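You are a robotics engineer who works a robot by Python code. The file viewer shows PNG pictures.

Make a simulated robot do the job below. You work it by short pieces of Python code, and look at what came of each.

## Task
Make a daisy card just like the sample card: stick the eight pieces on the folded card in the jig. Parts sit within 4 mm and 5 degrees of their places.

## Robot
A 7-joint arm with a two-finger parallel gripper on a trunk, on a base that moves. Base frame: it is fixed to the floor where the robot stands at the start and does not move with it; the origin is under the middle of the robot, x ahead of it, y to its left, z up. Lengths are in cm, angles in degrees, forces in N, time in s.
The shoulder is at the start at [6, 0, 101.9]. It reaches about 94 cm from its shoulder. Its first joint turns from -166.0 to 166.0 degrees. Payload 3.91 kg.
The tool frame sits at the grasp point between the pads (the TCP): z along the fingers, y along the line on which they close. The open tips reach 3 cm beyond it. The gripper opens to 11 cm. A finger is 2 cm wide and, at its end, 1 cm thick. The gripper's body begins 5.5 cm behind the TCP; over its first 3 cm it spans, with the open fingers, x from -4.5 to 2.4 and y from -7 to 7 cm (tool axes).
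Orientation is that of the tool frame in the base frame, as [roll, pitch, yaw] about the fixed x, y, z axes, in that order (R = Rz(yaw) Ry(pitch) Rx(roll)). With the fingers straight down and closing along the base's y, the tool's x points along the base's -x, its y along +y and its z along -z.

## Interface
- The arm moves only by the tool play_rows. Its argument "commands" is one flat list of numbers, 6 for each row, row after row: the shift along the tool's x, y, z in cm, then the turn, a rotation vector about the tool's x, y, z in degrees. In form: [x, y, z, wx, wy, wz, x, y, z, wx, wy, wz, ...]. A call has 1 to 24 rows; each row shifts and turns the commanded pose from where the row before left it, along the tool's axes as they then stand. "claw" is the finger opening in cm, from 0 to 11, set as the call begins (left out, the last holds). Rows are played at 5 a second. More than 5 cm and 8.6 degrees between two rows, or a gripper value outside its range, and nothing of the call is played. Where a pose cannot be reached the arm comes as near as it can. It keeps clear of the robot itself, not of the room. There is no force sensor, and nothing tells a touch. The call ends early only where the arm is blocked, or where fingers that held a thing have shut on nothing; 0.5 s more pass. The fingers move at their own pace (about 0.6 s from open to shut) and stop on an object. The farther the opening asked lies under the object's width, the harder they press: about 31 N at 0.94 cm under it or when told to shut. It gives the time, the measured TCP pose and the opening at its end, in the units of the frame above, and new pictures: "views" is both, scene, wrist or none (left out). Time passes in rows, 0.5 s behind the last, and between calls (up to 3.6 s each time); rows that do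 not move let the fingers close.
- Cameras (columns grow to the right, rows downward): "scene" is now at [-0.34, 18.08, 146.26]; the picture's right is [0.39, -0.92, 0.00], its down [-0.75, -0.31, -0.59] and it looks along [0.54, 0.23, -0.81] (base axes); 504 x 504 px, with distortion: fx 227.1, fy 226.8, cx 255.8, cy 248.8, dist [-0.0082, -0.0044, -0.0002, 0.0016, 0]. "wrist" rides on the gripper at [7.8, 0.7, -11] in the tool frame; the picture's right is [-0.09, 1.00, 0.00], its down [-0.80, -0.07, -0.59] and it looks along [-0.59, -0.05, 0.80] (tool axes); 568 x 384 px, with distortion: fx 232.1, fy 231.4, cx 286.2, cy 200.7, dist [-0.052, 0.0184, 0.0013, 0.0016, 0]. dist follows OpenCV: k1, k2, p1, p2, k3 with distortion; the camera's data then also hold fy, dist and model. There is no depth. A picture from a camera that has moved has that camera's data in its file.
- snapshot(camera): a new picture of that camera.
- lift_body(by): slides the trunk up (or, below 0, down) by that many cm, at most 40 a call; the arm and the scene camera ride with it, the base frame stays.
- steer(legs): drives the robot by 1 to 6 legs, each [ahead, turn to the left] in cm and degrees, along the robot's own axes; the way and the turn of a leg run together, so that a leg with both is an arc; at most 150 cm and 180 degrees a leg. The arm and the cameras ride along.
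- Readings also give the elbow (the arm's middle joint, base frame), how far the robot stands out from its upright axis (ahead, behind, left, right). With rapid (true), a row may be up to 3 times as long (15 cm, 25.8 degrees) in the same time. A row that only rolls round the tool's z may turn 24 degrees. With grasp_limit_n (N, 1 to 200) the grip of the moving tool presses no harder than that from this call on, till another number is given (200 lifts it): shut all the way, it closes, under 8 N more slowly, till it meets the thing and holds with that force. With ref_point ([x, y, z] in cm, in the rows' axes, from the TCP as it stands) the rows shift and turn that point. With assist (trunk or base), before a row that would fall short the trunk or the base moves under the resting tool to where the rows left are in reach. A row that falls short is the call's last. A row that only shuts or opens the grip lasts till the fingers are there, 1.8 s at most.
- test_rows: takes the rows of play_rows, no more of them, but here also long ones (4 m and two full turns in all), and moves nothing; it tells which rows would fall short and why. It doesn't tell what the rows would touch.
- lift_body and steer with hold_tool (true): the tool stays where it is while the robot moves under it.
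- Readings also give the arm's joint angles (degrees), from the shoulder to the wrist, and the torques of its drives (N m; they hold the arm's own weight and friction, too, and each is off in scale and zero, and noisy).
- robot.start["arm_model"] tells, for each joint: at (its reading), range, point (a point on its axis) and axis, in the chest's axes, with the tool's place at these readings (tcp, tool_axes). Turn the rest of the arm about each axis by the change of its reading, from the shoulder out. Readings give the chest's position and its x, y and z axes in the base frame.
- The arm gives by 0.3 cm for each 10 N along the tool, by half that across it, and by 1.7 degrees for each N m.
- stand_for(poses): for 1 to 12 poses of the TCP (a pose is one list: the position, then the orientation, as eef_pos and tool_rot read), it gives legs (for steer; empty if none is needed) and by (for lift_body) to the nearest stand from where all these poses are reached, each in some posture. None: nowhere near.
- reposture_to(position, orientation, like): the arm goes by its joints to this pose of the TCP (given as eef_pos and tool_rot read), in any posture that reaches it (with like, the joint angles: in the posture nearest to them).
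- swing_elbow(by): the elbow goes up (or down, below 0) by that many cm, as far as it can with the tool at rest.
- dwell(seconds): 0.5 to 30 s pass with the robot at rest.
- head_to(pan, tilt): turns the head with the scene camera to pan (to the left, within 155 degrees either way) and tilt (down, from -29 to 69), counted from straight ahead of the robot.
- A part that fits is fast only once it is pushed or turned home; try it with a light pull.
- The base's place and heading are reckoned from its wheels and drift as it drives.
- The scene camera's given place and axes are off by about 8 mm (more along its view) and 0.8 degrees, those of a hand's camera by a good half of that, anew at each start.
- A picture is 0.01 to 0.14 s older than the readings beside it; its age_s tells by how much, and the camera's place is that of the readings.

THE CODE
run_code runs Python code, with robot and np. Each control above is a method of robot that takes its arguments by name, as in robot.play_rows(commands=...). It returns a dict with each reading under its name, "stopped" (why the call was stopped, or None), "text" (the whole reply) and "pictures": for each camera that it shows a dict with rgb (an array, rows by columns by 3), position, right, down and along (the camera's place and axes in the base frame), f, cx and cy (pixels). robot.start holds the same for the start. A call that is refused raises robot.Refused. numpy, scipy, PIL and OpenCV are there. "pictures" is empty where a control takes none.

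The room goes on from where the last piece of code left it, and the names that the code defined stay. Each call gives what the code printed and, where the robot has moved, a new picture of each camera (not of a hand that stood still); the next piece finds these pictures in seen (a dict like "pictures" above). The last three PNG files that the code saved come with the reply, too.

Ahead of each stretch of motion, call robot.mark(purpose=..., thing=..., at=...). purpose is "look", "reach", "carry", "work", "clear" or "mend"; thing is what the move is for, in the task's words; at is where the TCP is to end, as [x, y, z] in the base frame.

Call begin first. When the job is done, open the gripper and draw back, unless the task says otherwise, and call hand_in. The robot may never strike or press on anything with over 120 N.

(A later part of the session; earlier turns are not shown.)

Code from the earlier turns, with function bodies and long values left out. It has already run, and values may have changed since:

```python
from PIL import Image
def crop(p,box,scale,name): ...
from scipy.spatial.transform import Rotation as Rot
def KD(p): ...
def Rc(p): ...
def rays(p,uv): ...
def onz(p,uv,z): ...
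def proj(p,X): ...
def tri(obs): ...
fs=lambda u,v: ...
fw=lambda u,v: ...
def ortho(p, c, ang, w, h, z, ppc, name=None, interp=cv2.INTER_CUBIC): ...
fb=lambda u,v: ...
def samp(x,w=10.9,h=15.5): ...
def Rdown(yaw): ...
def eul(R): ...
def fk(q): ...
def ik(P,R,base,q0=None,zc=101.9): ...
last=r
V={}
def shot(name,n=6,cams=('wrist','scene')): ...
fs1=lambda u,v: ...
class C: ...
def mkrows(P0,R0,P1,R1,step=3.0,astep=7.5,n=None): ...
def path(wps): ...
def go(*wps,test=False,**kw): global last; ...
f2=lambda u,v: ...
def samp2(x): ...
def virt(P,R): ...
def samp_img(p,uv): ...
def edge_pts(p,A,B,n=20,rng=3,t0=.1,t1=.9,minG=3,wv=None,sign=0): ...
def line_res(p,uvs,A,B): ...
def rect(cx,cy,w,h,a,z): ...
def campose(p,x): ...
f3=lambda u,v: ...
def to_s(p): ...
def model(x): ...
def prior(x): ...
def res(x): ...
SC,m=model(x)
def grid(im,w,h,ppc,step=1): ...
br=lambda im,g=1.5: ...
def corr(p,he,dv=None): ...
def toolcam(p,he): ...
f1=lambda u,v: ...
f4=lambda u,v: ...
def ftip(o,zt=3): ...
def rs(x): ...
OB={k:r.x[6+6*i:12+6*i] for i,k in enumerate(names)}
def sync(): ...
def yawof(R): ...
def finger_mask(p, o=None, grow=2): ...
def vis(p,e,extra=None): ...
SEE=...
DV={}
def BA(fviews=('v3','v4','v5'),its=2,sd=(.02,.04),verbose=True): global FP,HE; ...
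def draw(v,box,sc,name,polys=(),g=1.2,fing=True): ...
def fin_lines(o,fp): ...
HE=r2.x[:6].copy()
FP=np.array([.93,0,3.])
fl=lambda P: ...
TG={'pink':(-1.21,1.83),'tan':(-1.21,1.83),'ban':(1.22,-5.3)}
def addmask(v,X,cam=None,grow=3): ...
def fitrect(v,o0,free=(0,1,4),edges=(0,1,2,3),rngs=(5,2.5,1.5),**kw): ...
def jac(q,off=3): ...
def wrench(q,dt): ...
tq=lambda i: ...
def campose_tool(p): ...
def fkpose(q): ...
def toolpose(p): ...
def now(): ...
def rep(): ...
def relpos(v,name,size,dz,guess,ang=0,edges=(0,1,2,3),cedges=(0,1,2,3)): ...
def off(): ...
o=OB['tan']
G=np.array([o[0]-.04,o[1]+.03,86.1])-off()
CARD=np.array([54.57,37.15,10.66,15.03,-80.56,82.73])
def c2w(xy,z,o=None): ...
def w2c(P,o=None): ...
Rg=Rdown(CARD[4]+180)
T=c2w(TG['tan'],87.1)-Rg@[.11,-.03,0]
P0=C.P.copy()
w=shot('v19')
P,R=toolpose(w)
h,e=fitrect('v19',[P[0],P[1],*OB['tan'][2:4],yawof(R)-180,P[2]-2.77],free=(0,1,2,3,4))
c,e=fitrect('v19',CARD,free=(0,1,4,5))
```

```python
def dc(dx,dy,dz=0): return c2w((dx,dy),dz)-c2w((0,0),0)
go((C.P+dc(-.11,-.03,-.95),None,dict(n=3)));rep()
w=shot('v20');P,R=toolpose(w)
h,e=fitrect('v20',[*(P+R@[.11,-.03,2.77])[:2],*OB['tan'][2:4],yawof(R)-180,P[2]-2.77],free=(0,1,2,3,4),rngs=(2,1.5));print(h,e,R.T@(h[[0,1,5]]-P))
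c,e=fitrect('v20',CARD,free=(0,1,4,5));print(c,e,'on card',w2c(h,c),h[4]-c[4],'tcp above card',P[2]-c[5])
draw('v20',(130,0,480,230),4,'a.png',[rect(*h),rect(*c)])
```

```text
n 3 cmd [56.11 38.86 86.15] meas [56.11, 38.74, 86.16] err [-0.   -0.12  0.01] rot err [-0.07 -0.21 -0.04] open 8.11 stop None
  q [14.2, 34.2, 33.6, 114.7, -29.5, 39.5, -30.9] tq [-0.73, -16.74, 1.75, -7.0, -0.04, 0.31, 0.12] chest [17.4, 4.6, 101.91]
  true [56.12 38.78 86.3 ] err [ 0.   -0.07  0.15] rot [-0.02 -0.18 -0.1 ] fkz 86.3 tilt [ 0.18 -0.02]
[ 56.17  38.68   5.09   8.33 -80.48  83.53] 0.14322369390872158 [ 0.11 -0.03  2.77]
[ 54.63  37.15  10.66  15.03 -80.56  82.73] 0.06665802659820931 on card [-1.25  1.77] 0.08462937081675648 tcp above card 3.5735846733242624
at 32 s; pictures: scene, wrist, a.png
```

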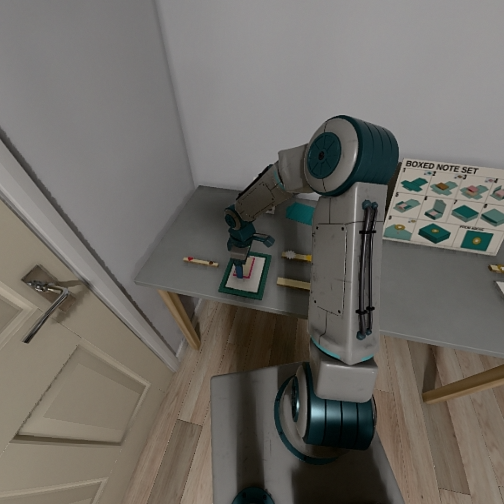

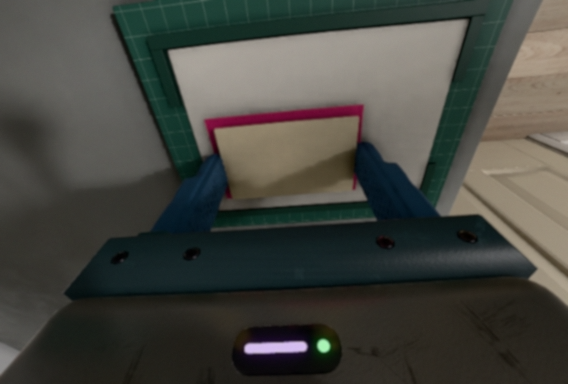

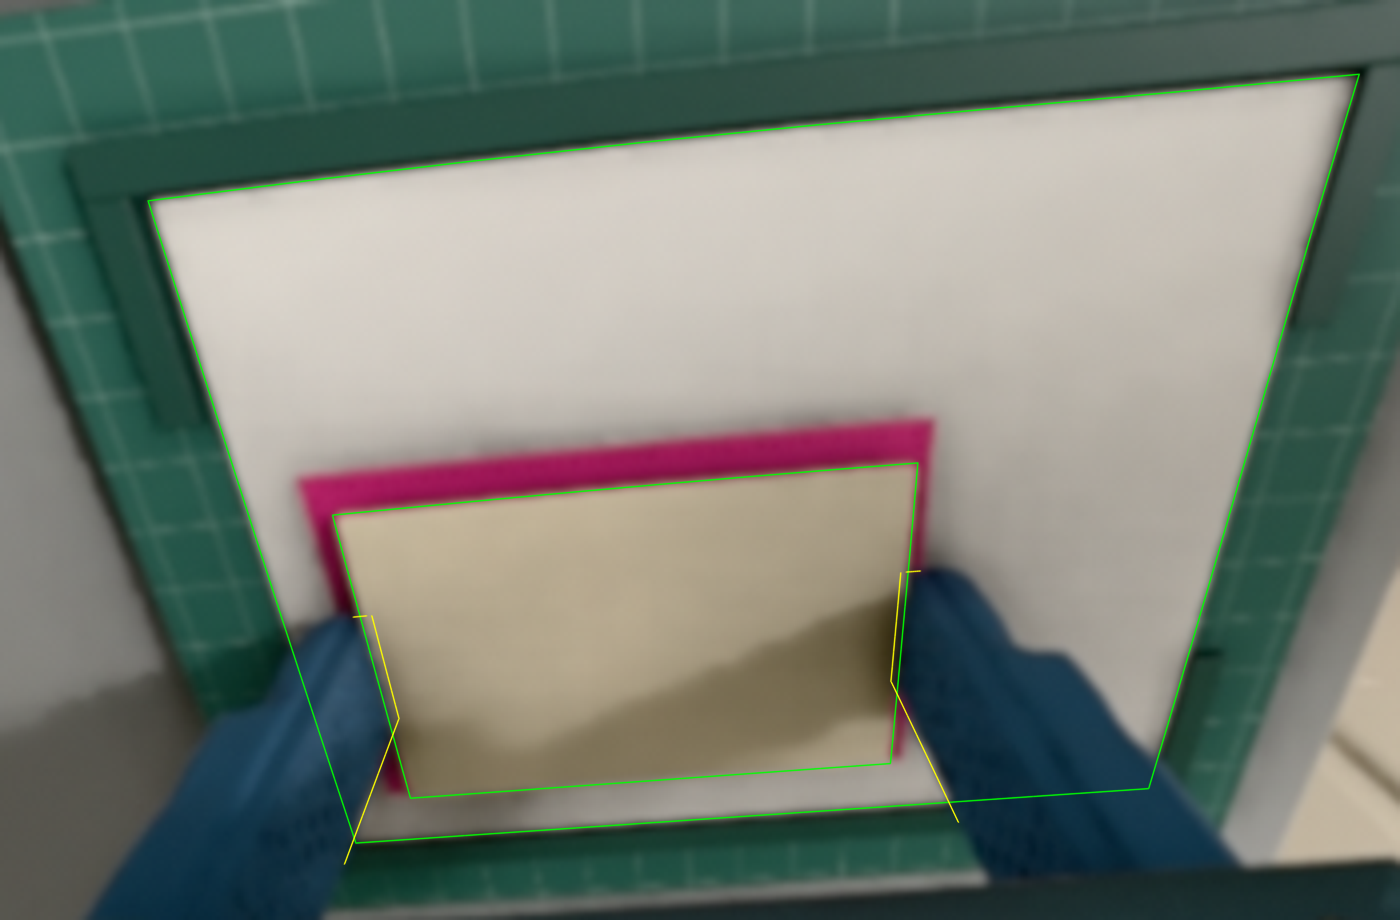

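```python
robot.mark(purpose='clear',thing='tan panel piece',at=fl(C.P+[0,0,1.4]))
go((C.P,None),(C.P+[0,0,1.3],None),claw=9.1);rep()
w=shot('v21');OB['card2'][:2]=CARD[:2];OB['card'][2:]=CARD[2:]
c,h=relpos('v21','tan',OB['tan'][2:4],.44,(-1.25,1.77))
print(fitrect('v21',[*h[:2],5.09,8.33,*h[4:]],free=(0,1,4,5),rngs=(2,1.5)))
draw('v21',(130,0,480,230),4,'a.png',[rect(*h),rect(*c)])
```

```text
n 2 cmd [56.11 38.86 87.45] meas [55.98, 38.67, 87.43] err [-0.13 -0.19 -0.02] rot err [-0.07 -0.21 -0.24] open 9.15 stop None
  q [15.0, 32.9, 34.6, 114.4, -28.4, 40.9, -31.9] tq [-1.11, -15.87, 2.13, -8.11, 0.05, 0.28, 0.1] chest [17.42, 4.58, 101.91]
  true [56.14 38.77 87.53] err [ 0.03 -0.09  0.08] rot [-0.02 -0.25 -0.14] fkz 87.54 tilt [ 0.25 -0.02]
v21 tan on card [-1.34  1.65] ang -0.04 size [5.3  8.63] card [ 54.58  37.21  10.66  15.03 -80.57  82.73] 0.06 0.12
(array([ 56.28,  38.57,   5.09,   8.33, -80.55,  83.75]), np.float64(0.10627073585433987))
at 33 s; pictures: scene, wrist, a.png
```

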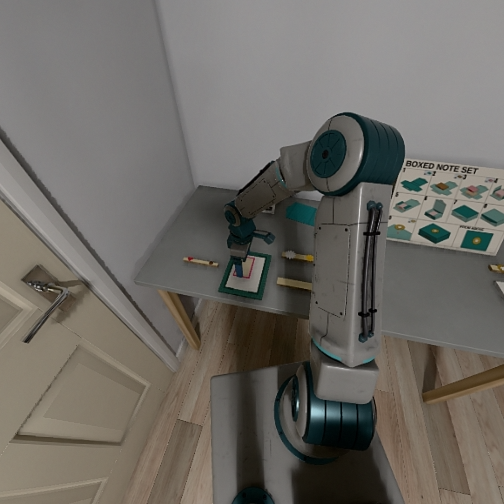

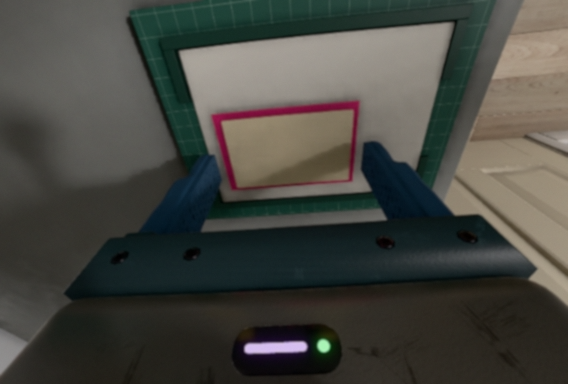

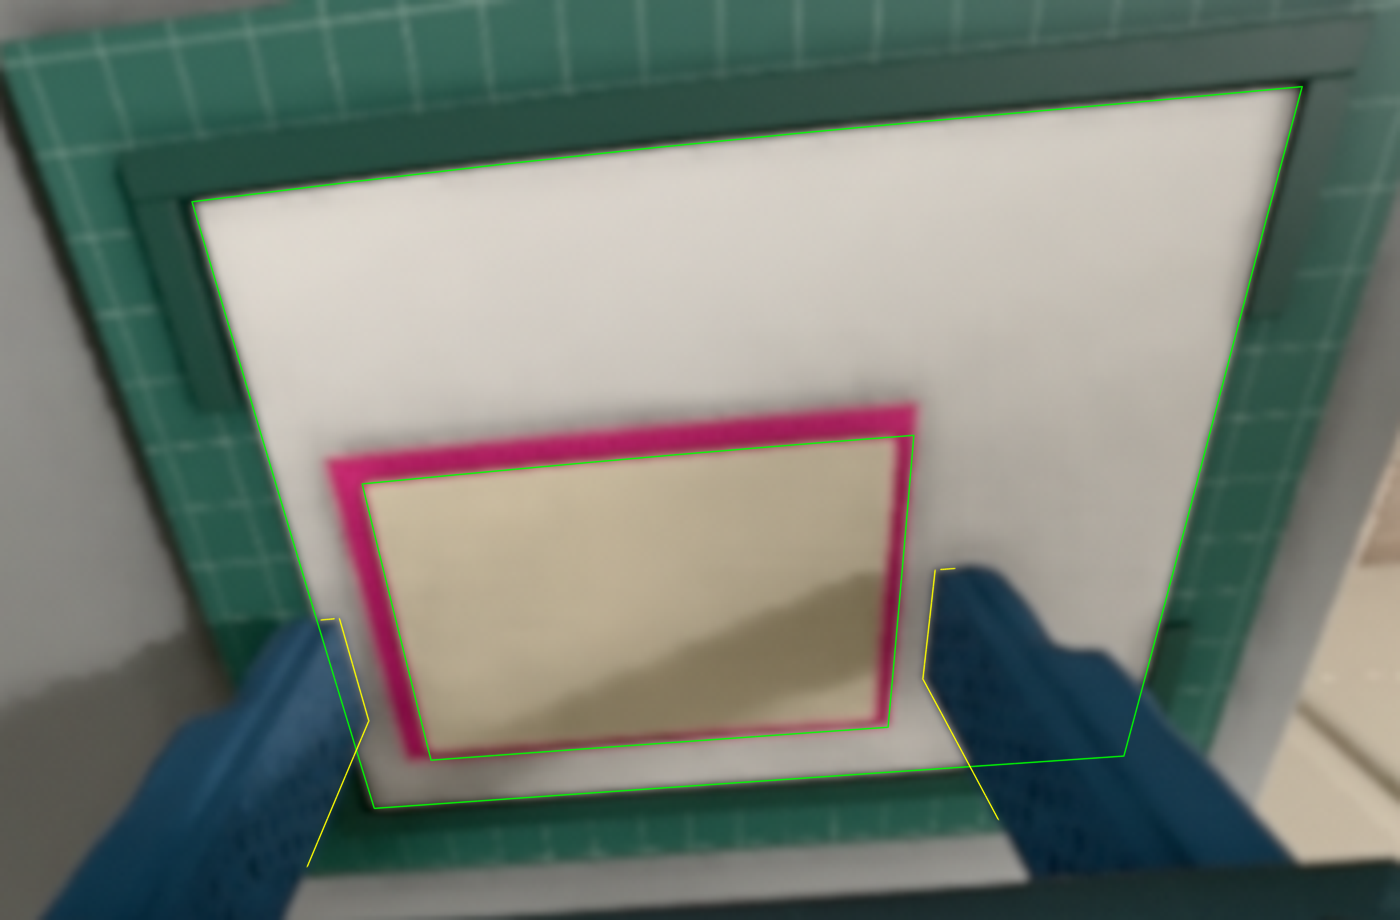

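```python
def press(name,xy,zc,over=.65,R=None):
    # zc: true TCP height at first touch
    o=off();t0=tq(-1);T=np.array([xy[0],xy[1],zc])-o
    robot.mark(purpose='work',thing='press the '+name+' onto the card',at=fl([xy[0],xy[1],zc]))
    go((T+[0,0,.55],R,dict(n=4)),(T-[0,0,over],R,dict(n=3)),(T-[0,0,over],R,dict(n=2)),claw=0,grasp_limit_n=200);rep()
    print('  wrench',wrench(last['joint angles'],tq(-1)-t0)[0]);return t0
def cardfit(v):
    c,e=fitrect(v,CARD,free=(0,1,4,5));P,R=toolpose(V[v]);print(v,'card',c,round(e,2),'tcp above card',round(P[2]-c[5],2),'tip on card',w2c(P+3.3*R[:,2],c));return c
t0=press('tan panel',c2w((-1.24,1.8),0),86.45)
shot('v22');c=cardfit('v22')
for sg in (1,-1):
    h,e=fitrect('v22',[*c2w((-1.24,1.8),0,c)[:2],5.09,8.33,c[4],c[5]+.44],free=(0,1,2,3,4),rngs=(2,1.5),wv=np.array([0,1,0.]),sign=sg);print(sg,h,e,w2c(h,c),h[4]-c[4])
draw('v22',(130,0,480,230),4,'a.png',[rect(*c)])
```

```text
n 9 cmd [56.11 38.75 85.72] meas [55.98, 38.61, 86.35] err [-0.13 -0.14  0.63] rot err [-0.05 -0.31 -0.24] open 0.0 stop None
  q [14.1, 34.2, 33.5, 114.5, -29.4, 39.7, -31.1] tq [-0.78, -10.76, 0.93, -4.6, -0.05, -0.65, 0.09] chest [17.28, 4.7, 101.92]
  true [56.16 38.75 86.38] err [ 0.05 -0.    0.66] rot [-0.03 -0.24 -0.12] fkz 86.36 tilt [ 0.24 -0.03]
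  wrench [ 2.51  2.6  14.46 -1.42  1.05 -0.02]
v22 card [ 54.62  37.21  10.66  15.03 -80.56  82.64] 0.08 tcp above card 3.74 tip on card [-1.26  1.79]
numpy/_core/_methods.py:222: RuntimeWarning: Degrees of freedom <= 0 for slice
  ret = _var(a, axis=axis, dtype=dtype, out=out, ddof=ddof,
numpy/_core/_methods.py:180: RuntimeWarning: invalid value encountered in divide
  arrmean = um.true_divide(arrmean, div, out=arrmean,
numpy/_core/_methods.py:214: RuntimeWarning: invalid value encountered in scalar divide
  ret = ret.dtype.type(ret / rcount)
1 [ 56.19  38.73   5.09   8.33 -80.56  83.08] nan [-1.24  1.8 ] 0.0
-1 [ 56.17  38.7    5.07   8.37 -80.65  83.08] 0.07115964146952317 [-1.21  1.78] -0.09232716850156919
at 35 s; pictures: scene, wrist, a.png
```

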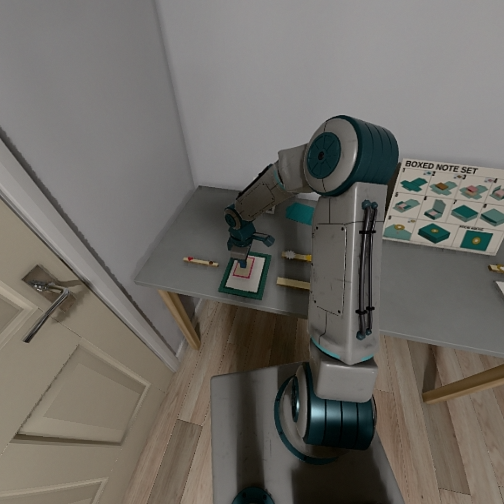

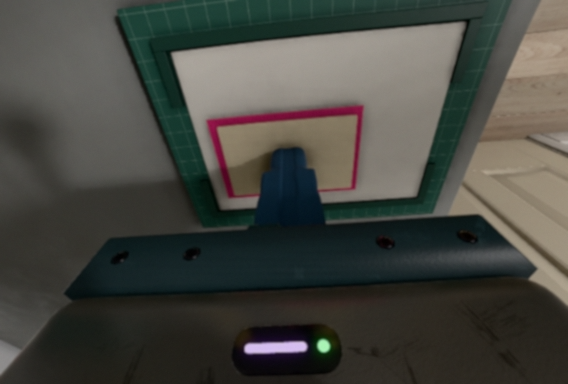

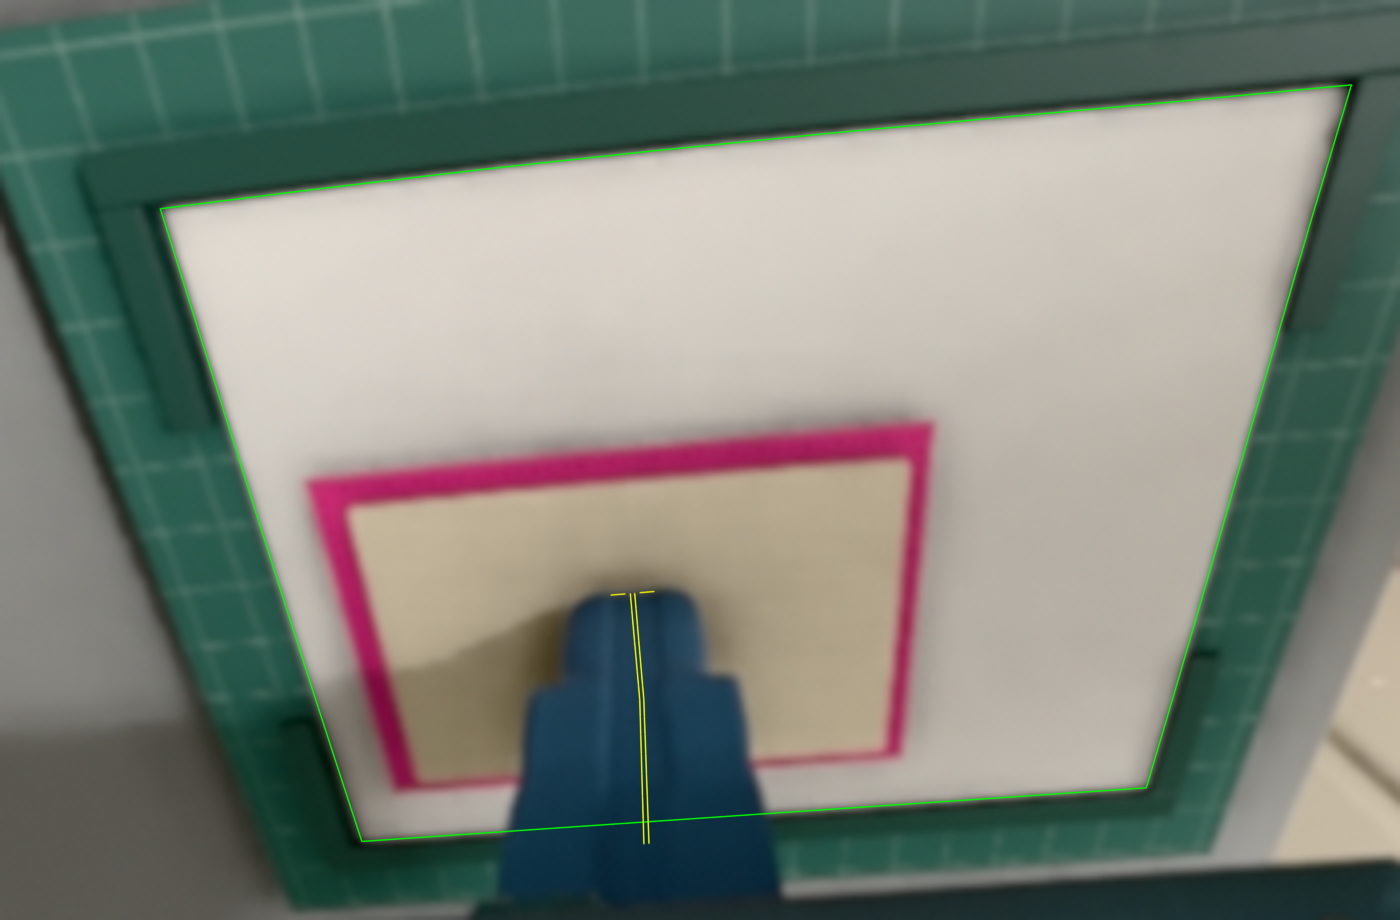

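```python
import warnings;warnings.filterwarnings('ignore')
A=CARD[4]+90
st=onz(corr(V['v18'],HE),(66,98),83.25)[0];print(st)
ye=onz(corr(V['v17'],HE),(135,185),83.25)[0];wh=onz(corr(V['v5'],HE),(131,169),83.25)[0];print(ye,wh)
row1=[grid(br(ortho(corr(V[v],HE,DV.get(v)),st,A,6,6,83.25,70),1.3),6,6,70) for v in ('v17','v18')]+[grid(br(ortho(SC['v3'],[-1.23,-.5],90,6,6,.66,70),1.5),6,6,70)]
row2=[grid(br(ortho(corr(V[v],HE,DV.get(v)),ye,A,6,6,83.25,70),1.3),6,6,70) for v in ('v5','v17')]+[grid(br(ortho(SC['v3'],[-1.23,3.78],90,6,6,.8,70),1.5),6,6,70)]
row3=[grid(br(ortho(corr(V[v],HE,DV.get(v)),wh,A,6,6,83.25,70),1.3),6,6,70) for v in ('v4','v7')]+[grid(br(ortho(SC['v3'],[3.6,5.3],90,6,6,.22,70),1.2),6,6,70)]
Image.fromarray(np.vstack([np.hstack(r) for r in (row1,row2,row3)])).save('a.png')
```

```text
[69.36 11.74 83.25]
[68.55 18.14 83.25] [67.33 24.89 83.25]
at 35 s; pictures: a.png
```

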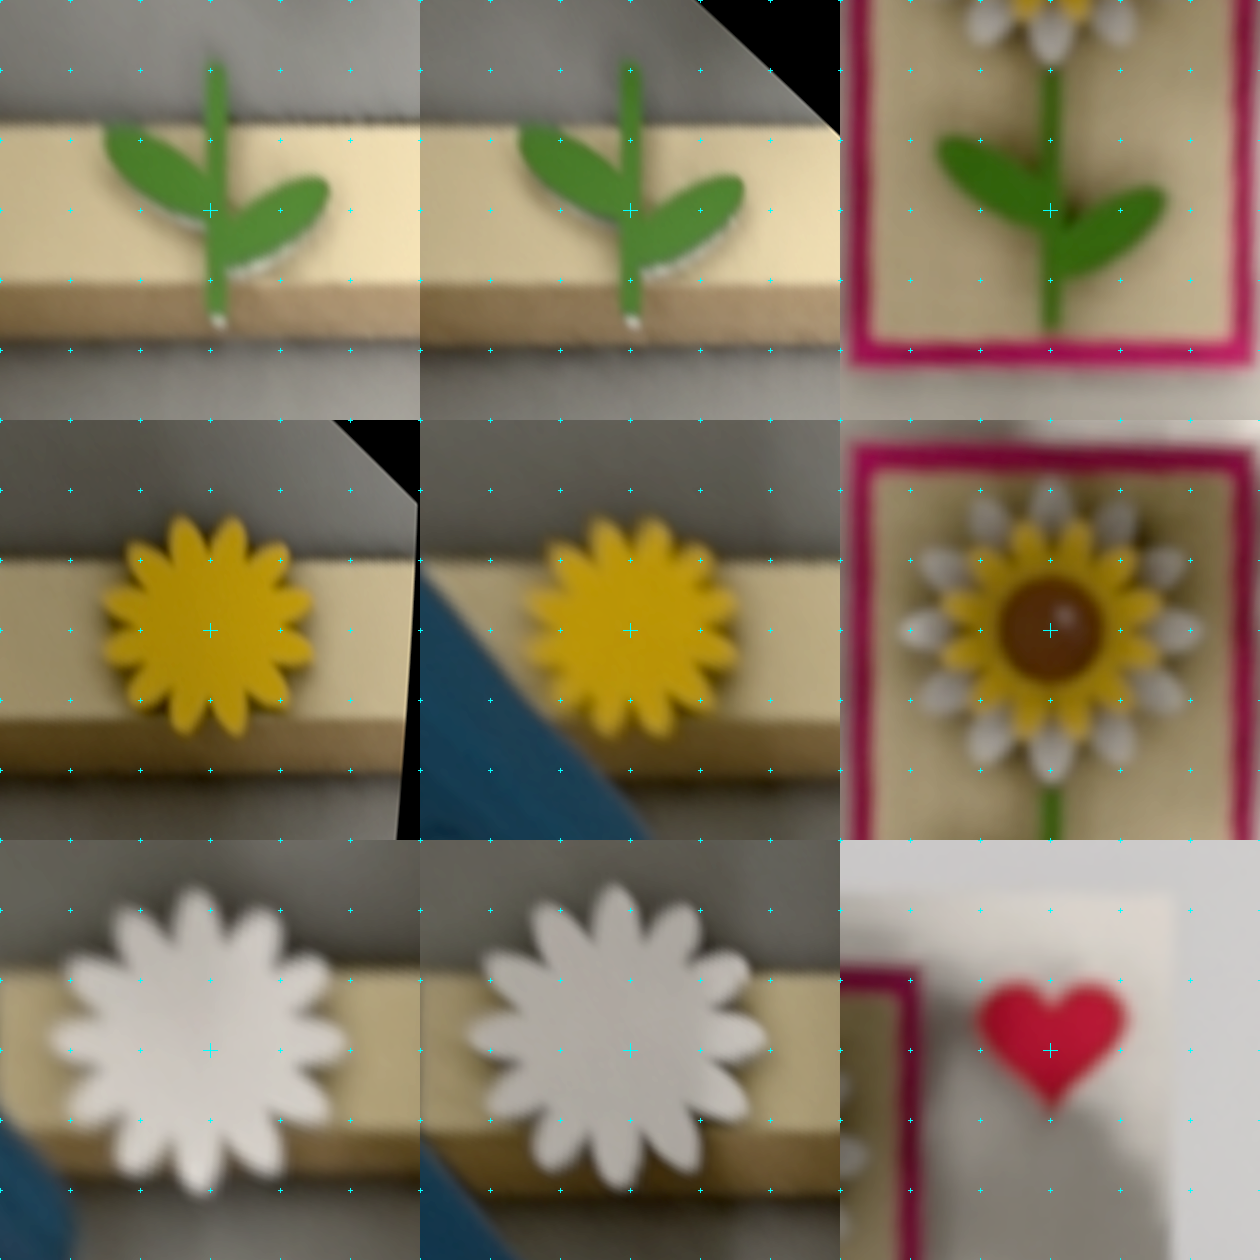

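```python
def travel(name,xy,R,claw,zh=87.6,prev=None,zg=86.2):
    robot.mark(purpose='clear',thing=prev,at=fl(C.P+[0,0,2]))
    go((C.P+[0,0,2],None))
    robot.mark(purpose='reach',thing=name,at=fl([xy[0],xy[1],zg]))
    T=np.array([xy[0],xy[1],zh]);d=T-C.P;d[2]=0;d/=np.linalg.norm(d)
    A_=C.P+2*d;A_[2]=89;B_=T-2*d;B_[2]=88.8
    go((A_,None),(B_,R),(T,R),claw=claw);rep()
Rg=Rdown(CARD[4]+180)
travel('stem piece',(69.68,11.82),Rg,5.2,prev='tan panel piece')
w=shot('v23');samp_img(w,np.zeros((1,2)))
def fingerfit(vs):
    tc=toolcam(V['v1'],HE);F={}
    for v in vs:
        samp_img(V[v],np.zeros((1,2)))
        for i,(A_,B_) in enumerate(fin_lines(V[v]['open'],FP)):
            if i%3==0: F[v,i]=edge_pts(toolcam(V[v],HE),A_,B_,n=8,rng=2.5,t0=.15,t1=.85)
        y=[]
        for i in (0,3):
            d=rays(tc,F[v,i]);X=tc['position']+d*((3-tc['position'][2])/d[:,2])[:,None];y.append(np.median(X[:,1]))
        print(v,V[v]['open'],np.array(y),round(y[0]-y[1],3))
fingerfit(['v3','v4','v5','v12','v17','v21','v23'])
draw('v23',(130,0,480,230),4,'a.png',[])
Image.fromarray(np.hstack([grid(br(ortho(corr(V[v],HE,DV.get(v)),(69.68,11.74),A,6,6,83.25,70),1.3),6,6,70) for v in ('v17','v18','v23')])).save('b.png')
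```

```text
n 1 cmd [56.11 38.75 87.72] meas [56.14, 38.6, 87.58] err [ 0.03 -0.15 -0.14] rot err [-0.07 -0.21 -0.24] open 0.0 stop None
  q [15.1, 32.6, 34.6, 114.4, -28.0, 41.2, -32.2] tq [-0.65, -15.8, 1.98, -7.81, -0.03, 0.13, 0.1] chest [17.25, 4.66, 101.91]
n 11 cmd [69.68 11.82 87.6 ] meas [69.75, 11.44, 87.65] err [ 0.07 -0.38  0.05] rot err [-0.07 -0.21  0.06] open 5.21 stop None
  q [51.8, 34.2, 33.4, 111.0, -27.3, 42.6, -71.6] tq [-1.09, -17.03, 1.81, -7.46, -0.04, 0.05, 0.13] chest [17.23, 4.65, 101.93]
  true [69.8  11.54 87.74] err [ 0.12 -0.28  0.14] rot [-0.08 -0.17 -0.01] fkz 87.76 tilt [ 0.17 -0.08]
v3 11.03 [ 5.53 -5.57] 11.099
v4 11.03 [ 5.54 -5.55] 11.094
v5 11.03 [ 5.54 -5.55] 11.088
Traceback (most recent call last):
  File "code37", line 22, in <module>
    fingerfit(['v3','v4','v5','v12','v17','v21','v23'])
    ~~~~~~~~~^^^^^^^^^^^^^^^^^^^^^^^^^^^^^^^^^^^^^^^^^^
  File "code37", line 20, in fingerfit
    d=rays(tc,F[v,i]);X=tc['position']+d*((3-tc['position'][2])/d[:,2])[:,None];y.append(np.median(X[:,1]))
  File "code2", line 10, in rays
    n=cv2.undistortPointsIter(uv,K,D,None,None,(cv2.TERM_CRITERIA_COUNT|cv2.TERM_CRITERIA_EPS,50,1e-9)).reshape(-1,2)
      ~~~~~~~~~~~~~~~~~~~~~~~^^^^^^^^^^^^^^^^^^^^^^^^^^^^^^^^^^^^^^^^^^^^^^^^^^^^^^^^^^^^^^^^^^^^^^^^^^
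cv2.error: OpenCV(4.12.0) /io/opencv/modules/calib3d/src/undistort.dispatch.cpp:347: error: (-215:Assertion failed) CV_IS_MAT(_src) && CV_IS_MAT(_dst) && (_src->rows == 1 || _src->cols == 1) && (_dst->rows == 1 || _dst->cols == 1) && _src->cols + _src->rows - 1 == _dst->rows + _dst->cols - 1 && (CV_MAT_TYPE(_src->type) == CV_32FC2 || CV_MAT_TYPE(_src->type) == CV_64FC2) && (CV_MAT_TYPE(_dst->type) == CV_32FC2 || CV_MAT_TYPE(_dst->type) == CV_64FC2) in function 'cvUndistortPointsInternal'
at 38 s; pictures: scene, wrist
```

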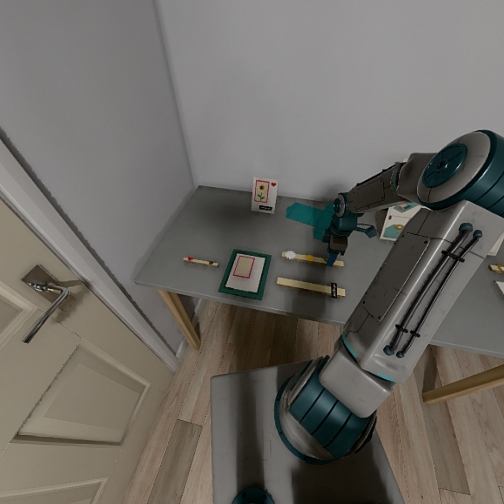

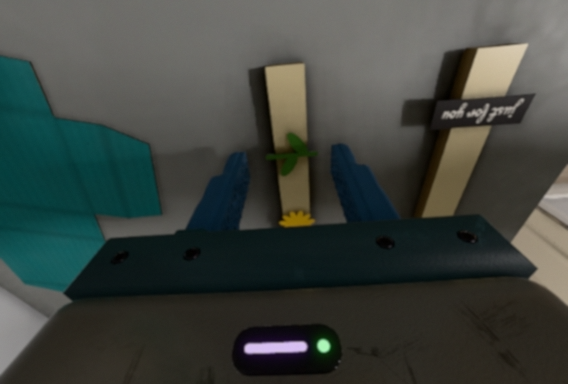

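```python
fingerfit(['v17','v23'])
b,e=fitrect('v17',[58.05,7.95,1.77,5.8,-80.6,83.3],free=(0,1,2,3,4),rngs=(6,3,1.5));print(b,e)
OB['ban']=b;OB['ban'][5]=83.25
for v in ('v18','v23'): samp_img(V[v],np.zeros((1,2)));vis(V[v],[])
SEE['v17']['ban']=[0,1,2,3];SEE['v18']={'ban':[0,1,2,3]};SEE['v23']={'ban':[0,1,3]}
BA(fviews=('v3','v4','v5','v17','v23'),sd=(.04,.06),its=3)
draw('v23',(200,30,550,230),4,'a.png',[rect(*OB['ban'])])
Image.fromarray(np.hstack([grid(br(ortho(corr(V[v],HE,DV.get(v)),(69.68,11.74),A,6,6,83.25,70),1.3),6,6,70) for v in ('v17','v18','v23')])).save('b.png')
```

```text
v17 9.8 [ 4.93 -4.92] 9.857
v23 5.21 [ 2.64 -2.66] 5.3
[ 58.24   7.76   1.78   6.08 -80.6   83.3 ] 0.23409271425694844
HE [-0.97 -0.36  0.62 -0.19 -0.02 -0.14] [0.02 0.02 0.03 0.06 0.07 0.05] FP [0.95 0.06 3.  ] rms 0.19580290942985631
ban [ 58.22   7.74   1.79   6.06 -80.56  83.43] [0.02 0.03 0.01 0.04 0.13 0.08]
card [ 54.74  37.12  10.64  15.01 -80.59  82.83] [0.03 0.03 0.03 0.03 0.07 0.05]
card2 [ 54.56  37.18  10.77  15.18 -80.56  82.65] [0.07 0.15 0.3  0.42 0.07 0.4 ]
pink [ 55.63  22.55   5.84   9.32 -80.7   83.33] [0.02 0.03 0.02 0.03 0.09 0.06]
pink2 [ 56.25  38.6    5.8    9.24 -80.42  83.02] [0.03 0.19 0.16 0.26 0.08 0.4 ]
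tan [ 56.93  14.66   5.08   8.32 -80.52  83.33] [0.02 0.03 0.02 0.02 0.09 0.06]
v1 [ 0.    0.03  0.    0.03  0.   -0.02]
v4 [-0.04  0.05 -0.01 -0.01  0.    0.  ]
v5 [-0.01  0.03  0.02  0.01  0.    0.01]
v6 [ 0.02 -0.01 -0.01 -0.    0.01 -0.01]
v8 [ 0.06  0.01  0.    0.01 -0.01  0.  ]
v9 [-0.03 -0.01  0.02  0.    0.   -0.02]
v10 [-0.05 -0.04  0.06  0.01  0.01 -0.  ]
v11 [ 0.02  0.02 -0.01 -0.01  0.    0.02]
v12 [-0.02 -0.01 -0.   -0.   -0.    0.01]
v13 [ 0.02  0.02 -0.    0.   -0.01 -0.01]
v15 [-0.02 -0.03  0.01 -0.   -0.01 -0.02]
v17 [ 0.02 -0.03 -0.07 -0.02 -0.01  0.01]
v18 [ 0.03 -0.04 -0.01 -0.   -0.    0.  ]
v23 [ 0.    0.01 -0.01  0.   -0.   -0.01]
at 38 s; pictures: a.png, b.png
```

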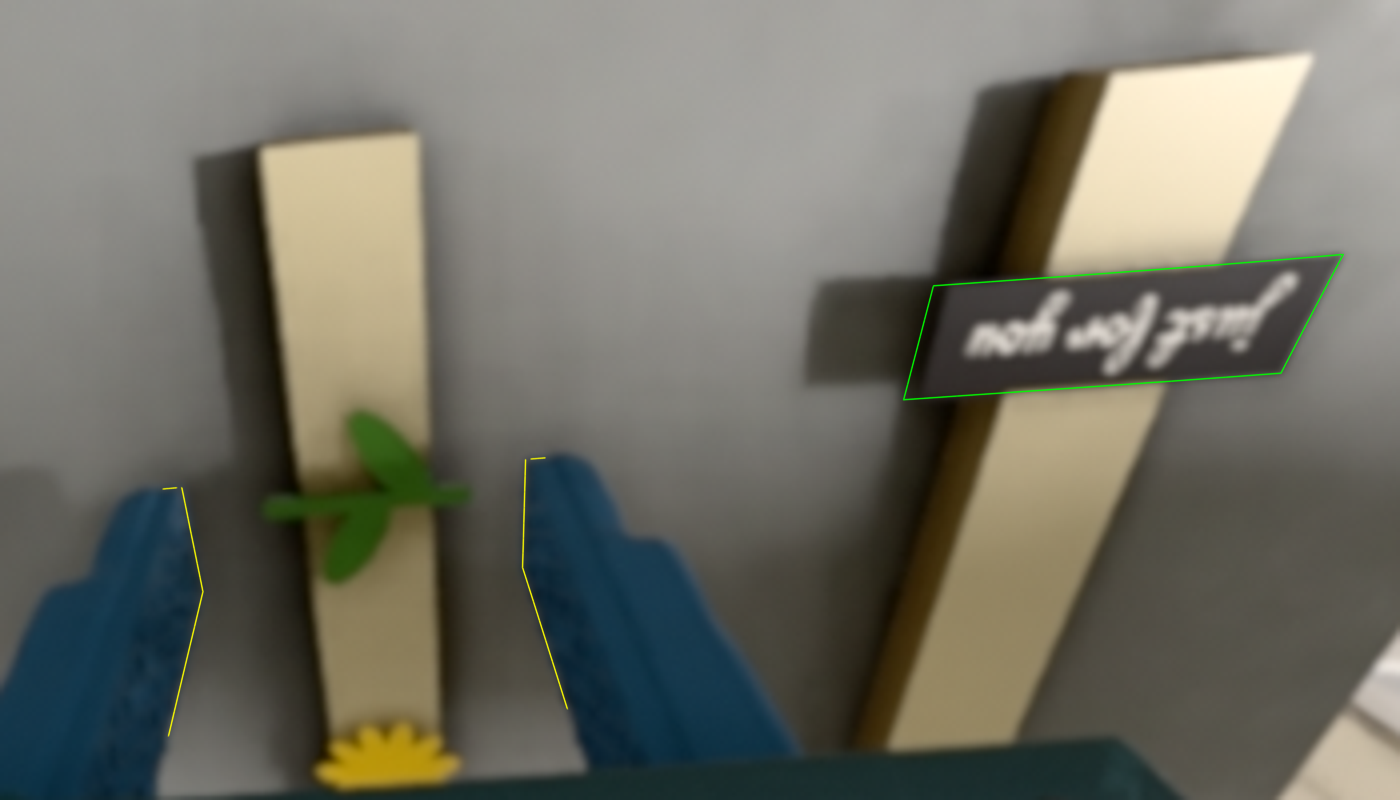

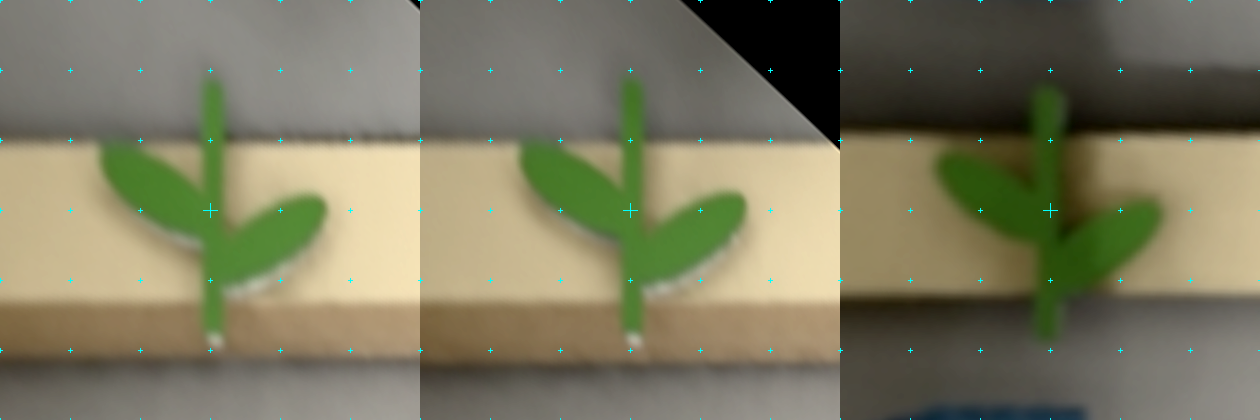

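```python
CARD[5]=82.81
def green(im): 
    im=im.astype(float);return (im[...,1]-np.maximum(im[...,0],im[...,2]))/(im.sum(-1)/3+8)
G=np.array([69.65,11.74,86.2])-off()
go((G,None,dict(n=3)));rep()
w=shot('v24');P,R=toolpose(w)
def heldview(v,zt,size=6,g=1.4,ppc=70):
    p=V[v];P,R=toolpose(p);X=P+R@[0,0,zt];return grid(br(ortho(corr(p,HE),X,yawof(R)-90,size,size,X[2],ppc),g),size,size,ppc)
Image.fromarray(heldview('v24',P[2]-83.35,8)).save('b.png')
```

```text
n 3 cmd [69.53 12.02 86.06] meas [69.59, 11.82, 85.94] err [ 0.06 -0.2  -0.12] rot err [-0.08 -0.12  0.06] open 5.21 stop None
  q [50.4, 35.6, 32.1, 111.8, -28.6, 40.5, -70.0] tq [-0.89, -17.52, 2.07, -7.12, 0.04, 0.15, 0.1] chest [17.25, 4.65, 101.93]
  true [69.56 11.87 86.11] err [ 0.03 -0.15  0.05] rot [-0.07 -0.11 -0.01] fkz 86.13 tilt [ 0.11 -0.07]
at 39 s; pictures: scene, wrist, b.png
```

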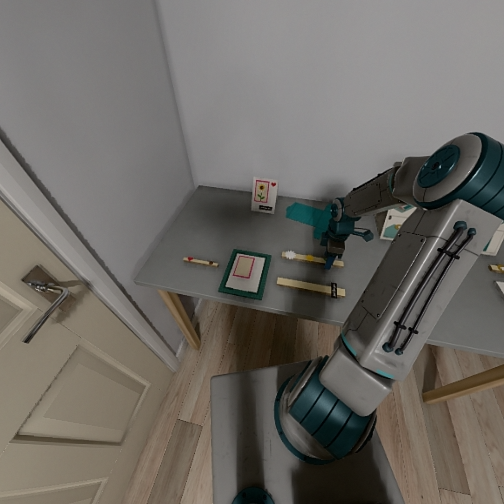

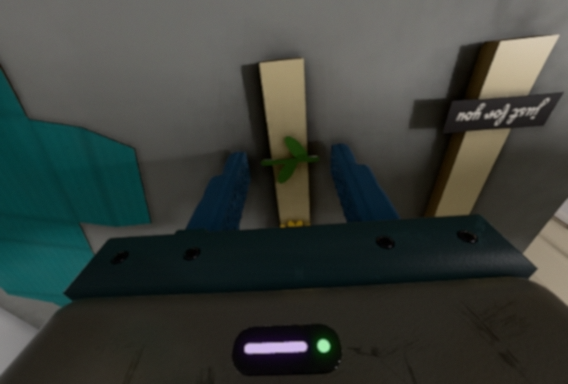

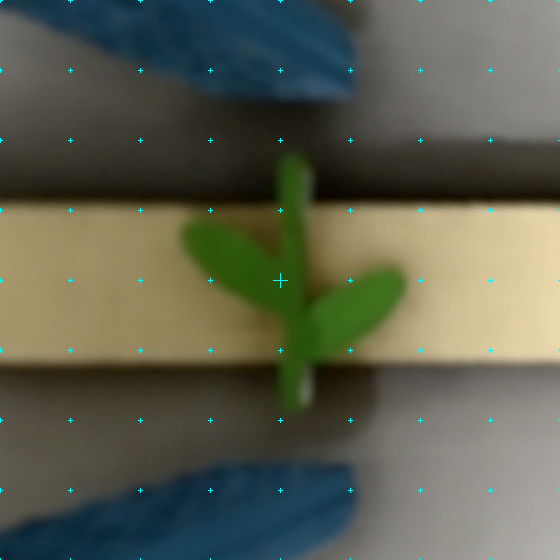

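```python
go((C.P,None),claw=2.7,grasp_limit_n=5);rep()
w=shot('v25');P,R=toolpose(w)
Image.fromarray(np.hstack([heldview(v,2.77,8) for v in ('v24','v25')])).save('b.png')
```

```text
n 1 cmd [69.53 12.02 86.06] meas [69.54, 11.8, 85.93] err [ 0.01 -0.22 -0.13] rot err [-0.08 -0.12  0.06] open 3.57 stop None
  q [50.4, 35.5, 32.1, 111.8, -28.6, 40.5, -70.0] tq [-0.69, -16.94, 2.25, -8.16, 0.04, -0.05, 0.08] chest [17.23, 4.64, 101.93]
  true [69.56 11.86 86.16] err [ 0.03 -0.17  0.1 ] rot [-0.09 -0.13 -0.02] fkz 86.2 tilt [ 0.13 -0.09]
at 41 s; pictures: scene, wrist, b.png
```

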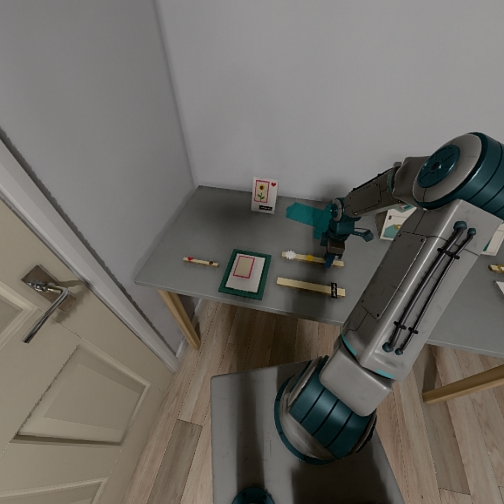

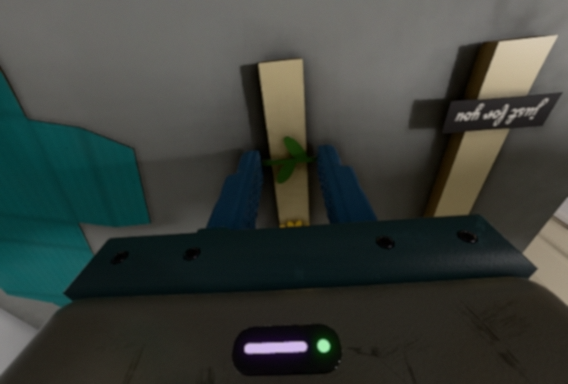

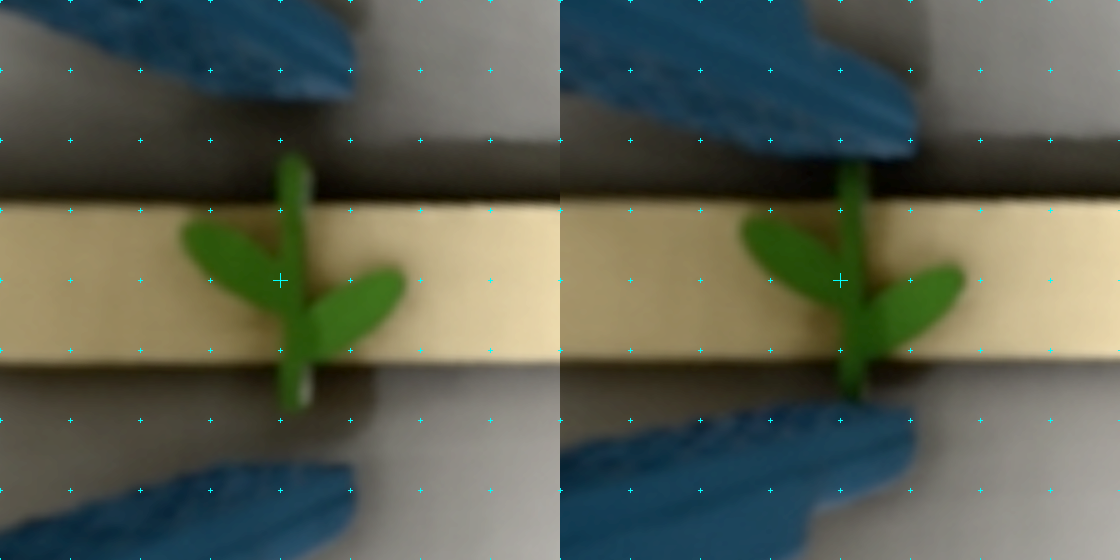

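```python
for v in ('v15','v20','v22'): cardfit(v)
CARD[:2]=[54.6,37.16]
TG['stem']=(-1.21,-.42)
def carry(name,tg,Rg,ot,zh,zf):
    T=c2w(tg,zh)-Rg@[ot[0],ot[1],0]
    robot.mark(purpose='carry',thing=name,at=fl([T[0],T[1],zf]))
    T=T-[.05,-.1,.12]
    P0=C.P.copy();d=T-P0;d[2]=0;d/=np.linalg.norm(d)
    A_=P0+1.5*d;A_[2]=88.7;B_=T-2*d;B_[2]=max(88.7,zh+1)
    go((P0+[0,0,1],None),(A_,None),(B_,Rg),(T,Rg));rep()
def heldon(v,ot):
    c=cardfit(v);P,R=toolpose(V[v]);xy=w2c(P+R@ot,c);print('  held piece over card at',xy,'yaw diff',round(yawof(R)-180-c[4],2));return xy,P[2]-c[5],c
carry('stem piece',TG['stem'],Rdown(CARD[4]+180),(.15,0),87.4,86.5)
shot('v26');xy,hh,c=heldon('v26',[.15,0,2.77])
Image.fromarray(np.hstack([heldview(v,2.77,8) for v in ('v25','v26')])).save('b.png')
```

```text
v15 card [ 54.59  37.12  10.66  15.03 -80.56  82.79] 0.07 tcp above card 3.44 tip on card [-1.21  1.93]
v20 card [ 54.63  37.12  10.66  15.03 -80.57  82.8 ] 0.06 tcp above card 3.5 tip on card [-1.4   1.74]
v22 card [ 54.62  37.18  10.66  15.03 -80.58  82.71] 0.08 tcp above card 3.68 tip on card [-1.29  1.79]
n 13 cmd [53.91 38.53 87.28] meas [53.92, 38.25, 87.13] err [ 0.01 -0.28 -0.15] rot err [ 0.12 -0.08 -0.04] open 3.57 stop None
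  q [15.2, 31.4, 35.9, 118.0, -28.9, 39.2, -29.5] tq [-0.38, -15.53, 2.16, -6.78, 0.1, 0.04, 0.09] chest [17.22, 4.64, 101.96]
  true [54.01 38.36 87.37] err [ 0.09 -0.18  0.09] rot [ 0.11 -0.09 -0.04] fkz 87.4 tilt [0.09 0.11]
v26 card [ 54.64  37.11  10.66  15.03 -80.56  82.73] 0.08 tcp above card 4.64 tip on card [-1.33 -0.41]
  held piece over card at [-1.18 -0.41] yaw diff -0.04
at 44 s; pictures: scene, wrist, b.png
```

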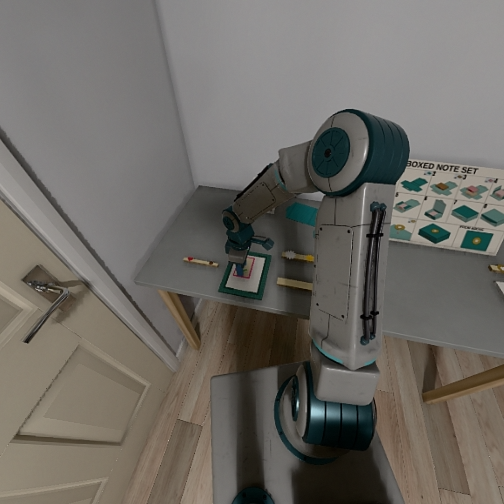

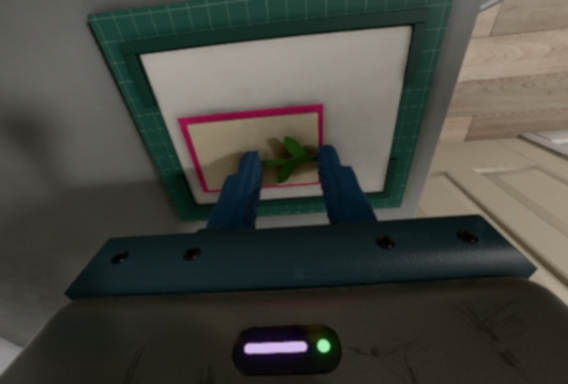

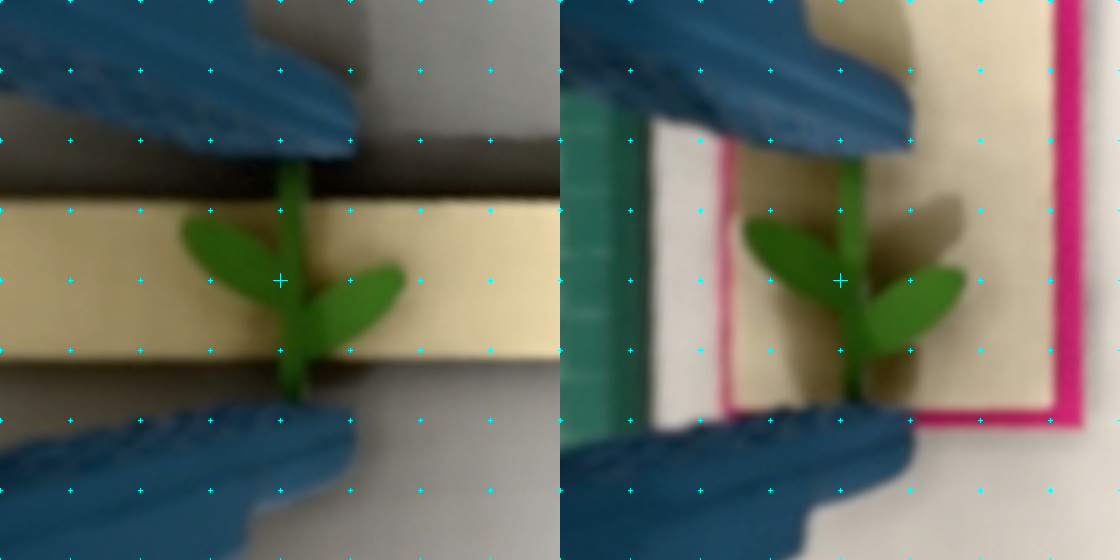

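```python
def lower(xy,hh,tg,htarget,v,ot,bias=(.03,.05)):
    go((C.P+dc(tg[0]-xy[0]+bias[0],tg[1]-xy[1]+bias[1],htarget-hh),None,dict(n=3)));rep()
    shot(v);return heldon(v,ot)
def release(name,claw,up=1.3):
    robot.mark(purpose='clear',thing=name,at=fl(C.P+[0,0,up+.1]))
    go((C.P,None),(C.P+[0,0,up],None),claw=claw);rep()
def cardview(v,dz,g=1.2,ppc=60,c=None):
    if c is None: c=cardfit(v)
    return grid(br(ortho(corr(V[v],HE),c,c[4]+90,12,16,c[5]+dz,ppc),g),12,16,ppc)
def sampview(dz,ppc=60):
    k=1/.99;im=ortho(SC['v3'],[0,0],90,12*k+1e-6,16*k+1e-6,dz,ppc/k);return grid(br(im,1.3),12,16,ppc)
xy,hh,c=lower(xy,hh,TG['stem'],3.75,'v27',[.15,0,2.77])
if np.linalg.norm(xy-TG['stem'])<.13 and abs(hh-3.76)<.1:
    release('stem piece',4.5);shot('v28')
    Image.fromarray(np.hstack([cardview('v28',.66),sampview(.66)])).save('a.png')
```

```text
n 3 cmd [53.96 38.54 86.39] meas [53.94, 38.18, 86.35] err [-0.02 -0.36 -0.04] rot err [ 0.21 -0.07 -0.04] open 3.57 stop None
  q [14.6, 32.4, 35.0, 118.3, -29.7, 37.9, -28.8] tq [-0.82, -15.59, 1.79, -6.81, -0.04, 0.08, 0.1] chest [17.23, 4.65, 101.96]
  true [54.01 38.28 86.46] err [ 0.05 -0.25  0.07] rot [ 0.23 -0.03 -0.11] fkz 86.44 tilt [0.03 0.23]
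v27 card [ 54.64  37.08  10.66  15.03 -80.57  82.72] 0.09 tcp above card 3.74 tip on card [-1.31 -0.42]
  held piece over card at [-1.15 -0.42] yaw diff -0.1
n 2 cmd [53.96 38.54 87.69] meas [53.79, 38.44, 87.66] err [-0.17 -0.1  -0.03] rot err [ 0.21 -0.07 -0.04] open 4.51 stop None
  q [15.5, 30.8, 36.2, 118.1, -28.3, 39.4, -29.9] tq [-0.55, -14.87, 1.84, -7.66, 0.07, 0.33, 0.08] chest [17.24, 4.66, 101.96]
  true [53.92 38.38 87.81] err [-0.04 -0.15  0.12] rot [ 0.28 -0.1  -0.08] fkz 87.82 tilt [0.1  0.28]
v28 card [ 54.67  37.18  10.66  15.03 -80.57  82.77] 0.08 tcp above card 5.04 tip on card [-1.33 -0.53]
at 46 s; pictures: scene, wrist, a.png
```

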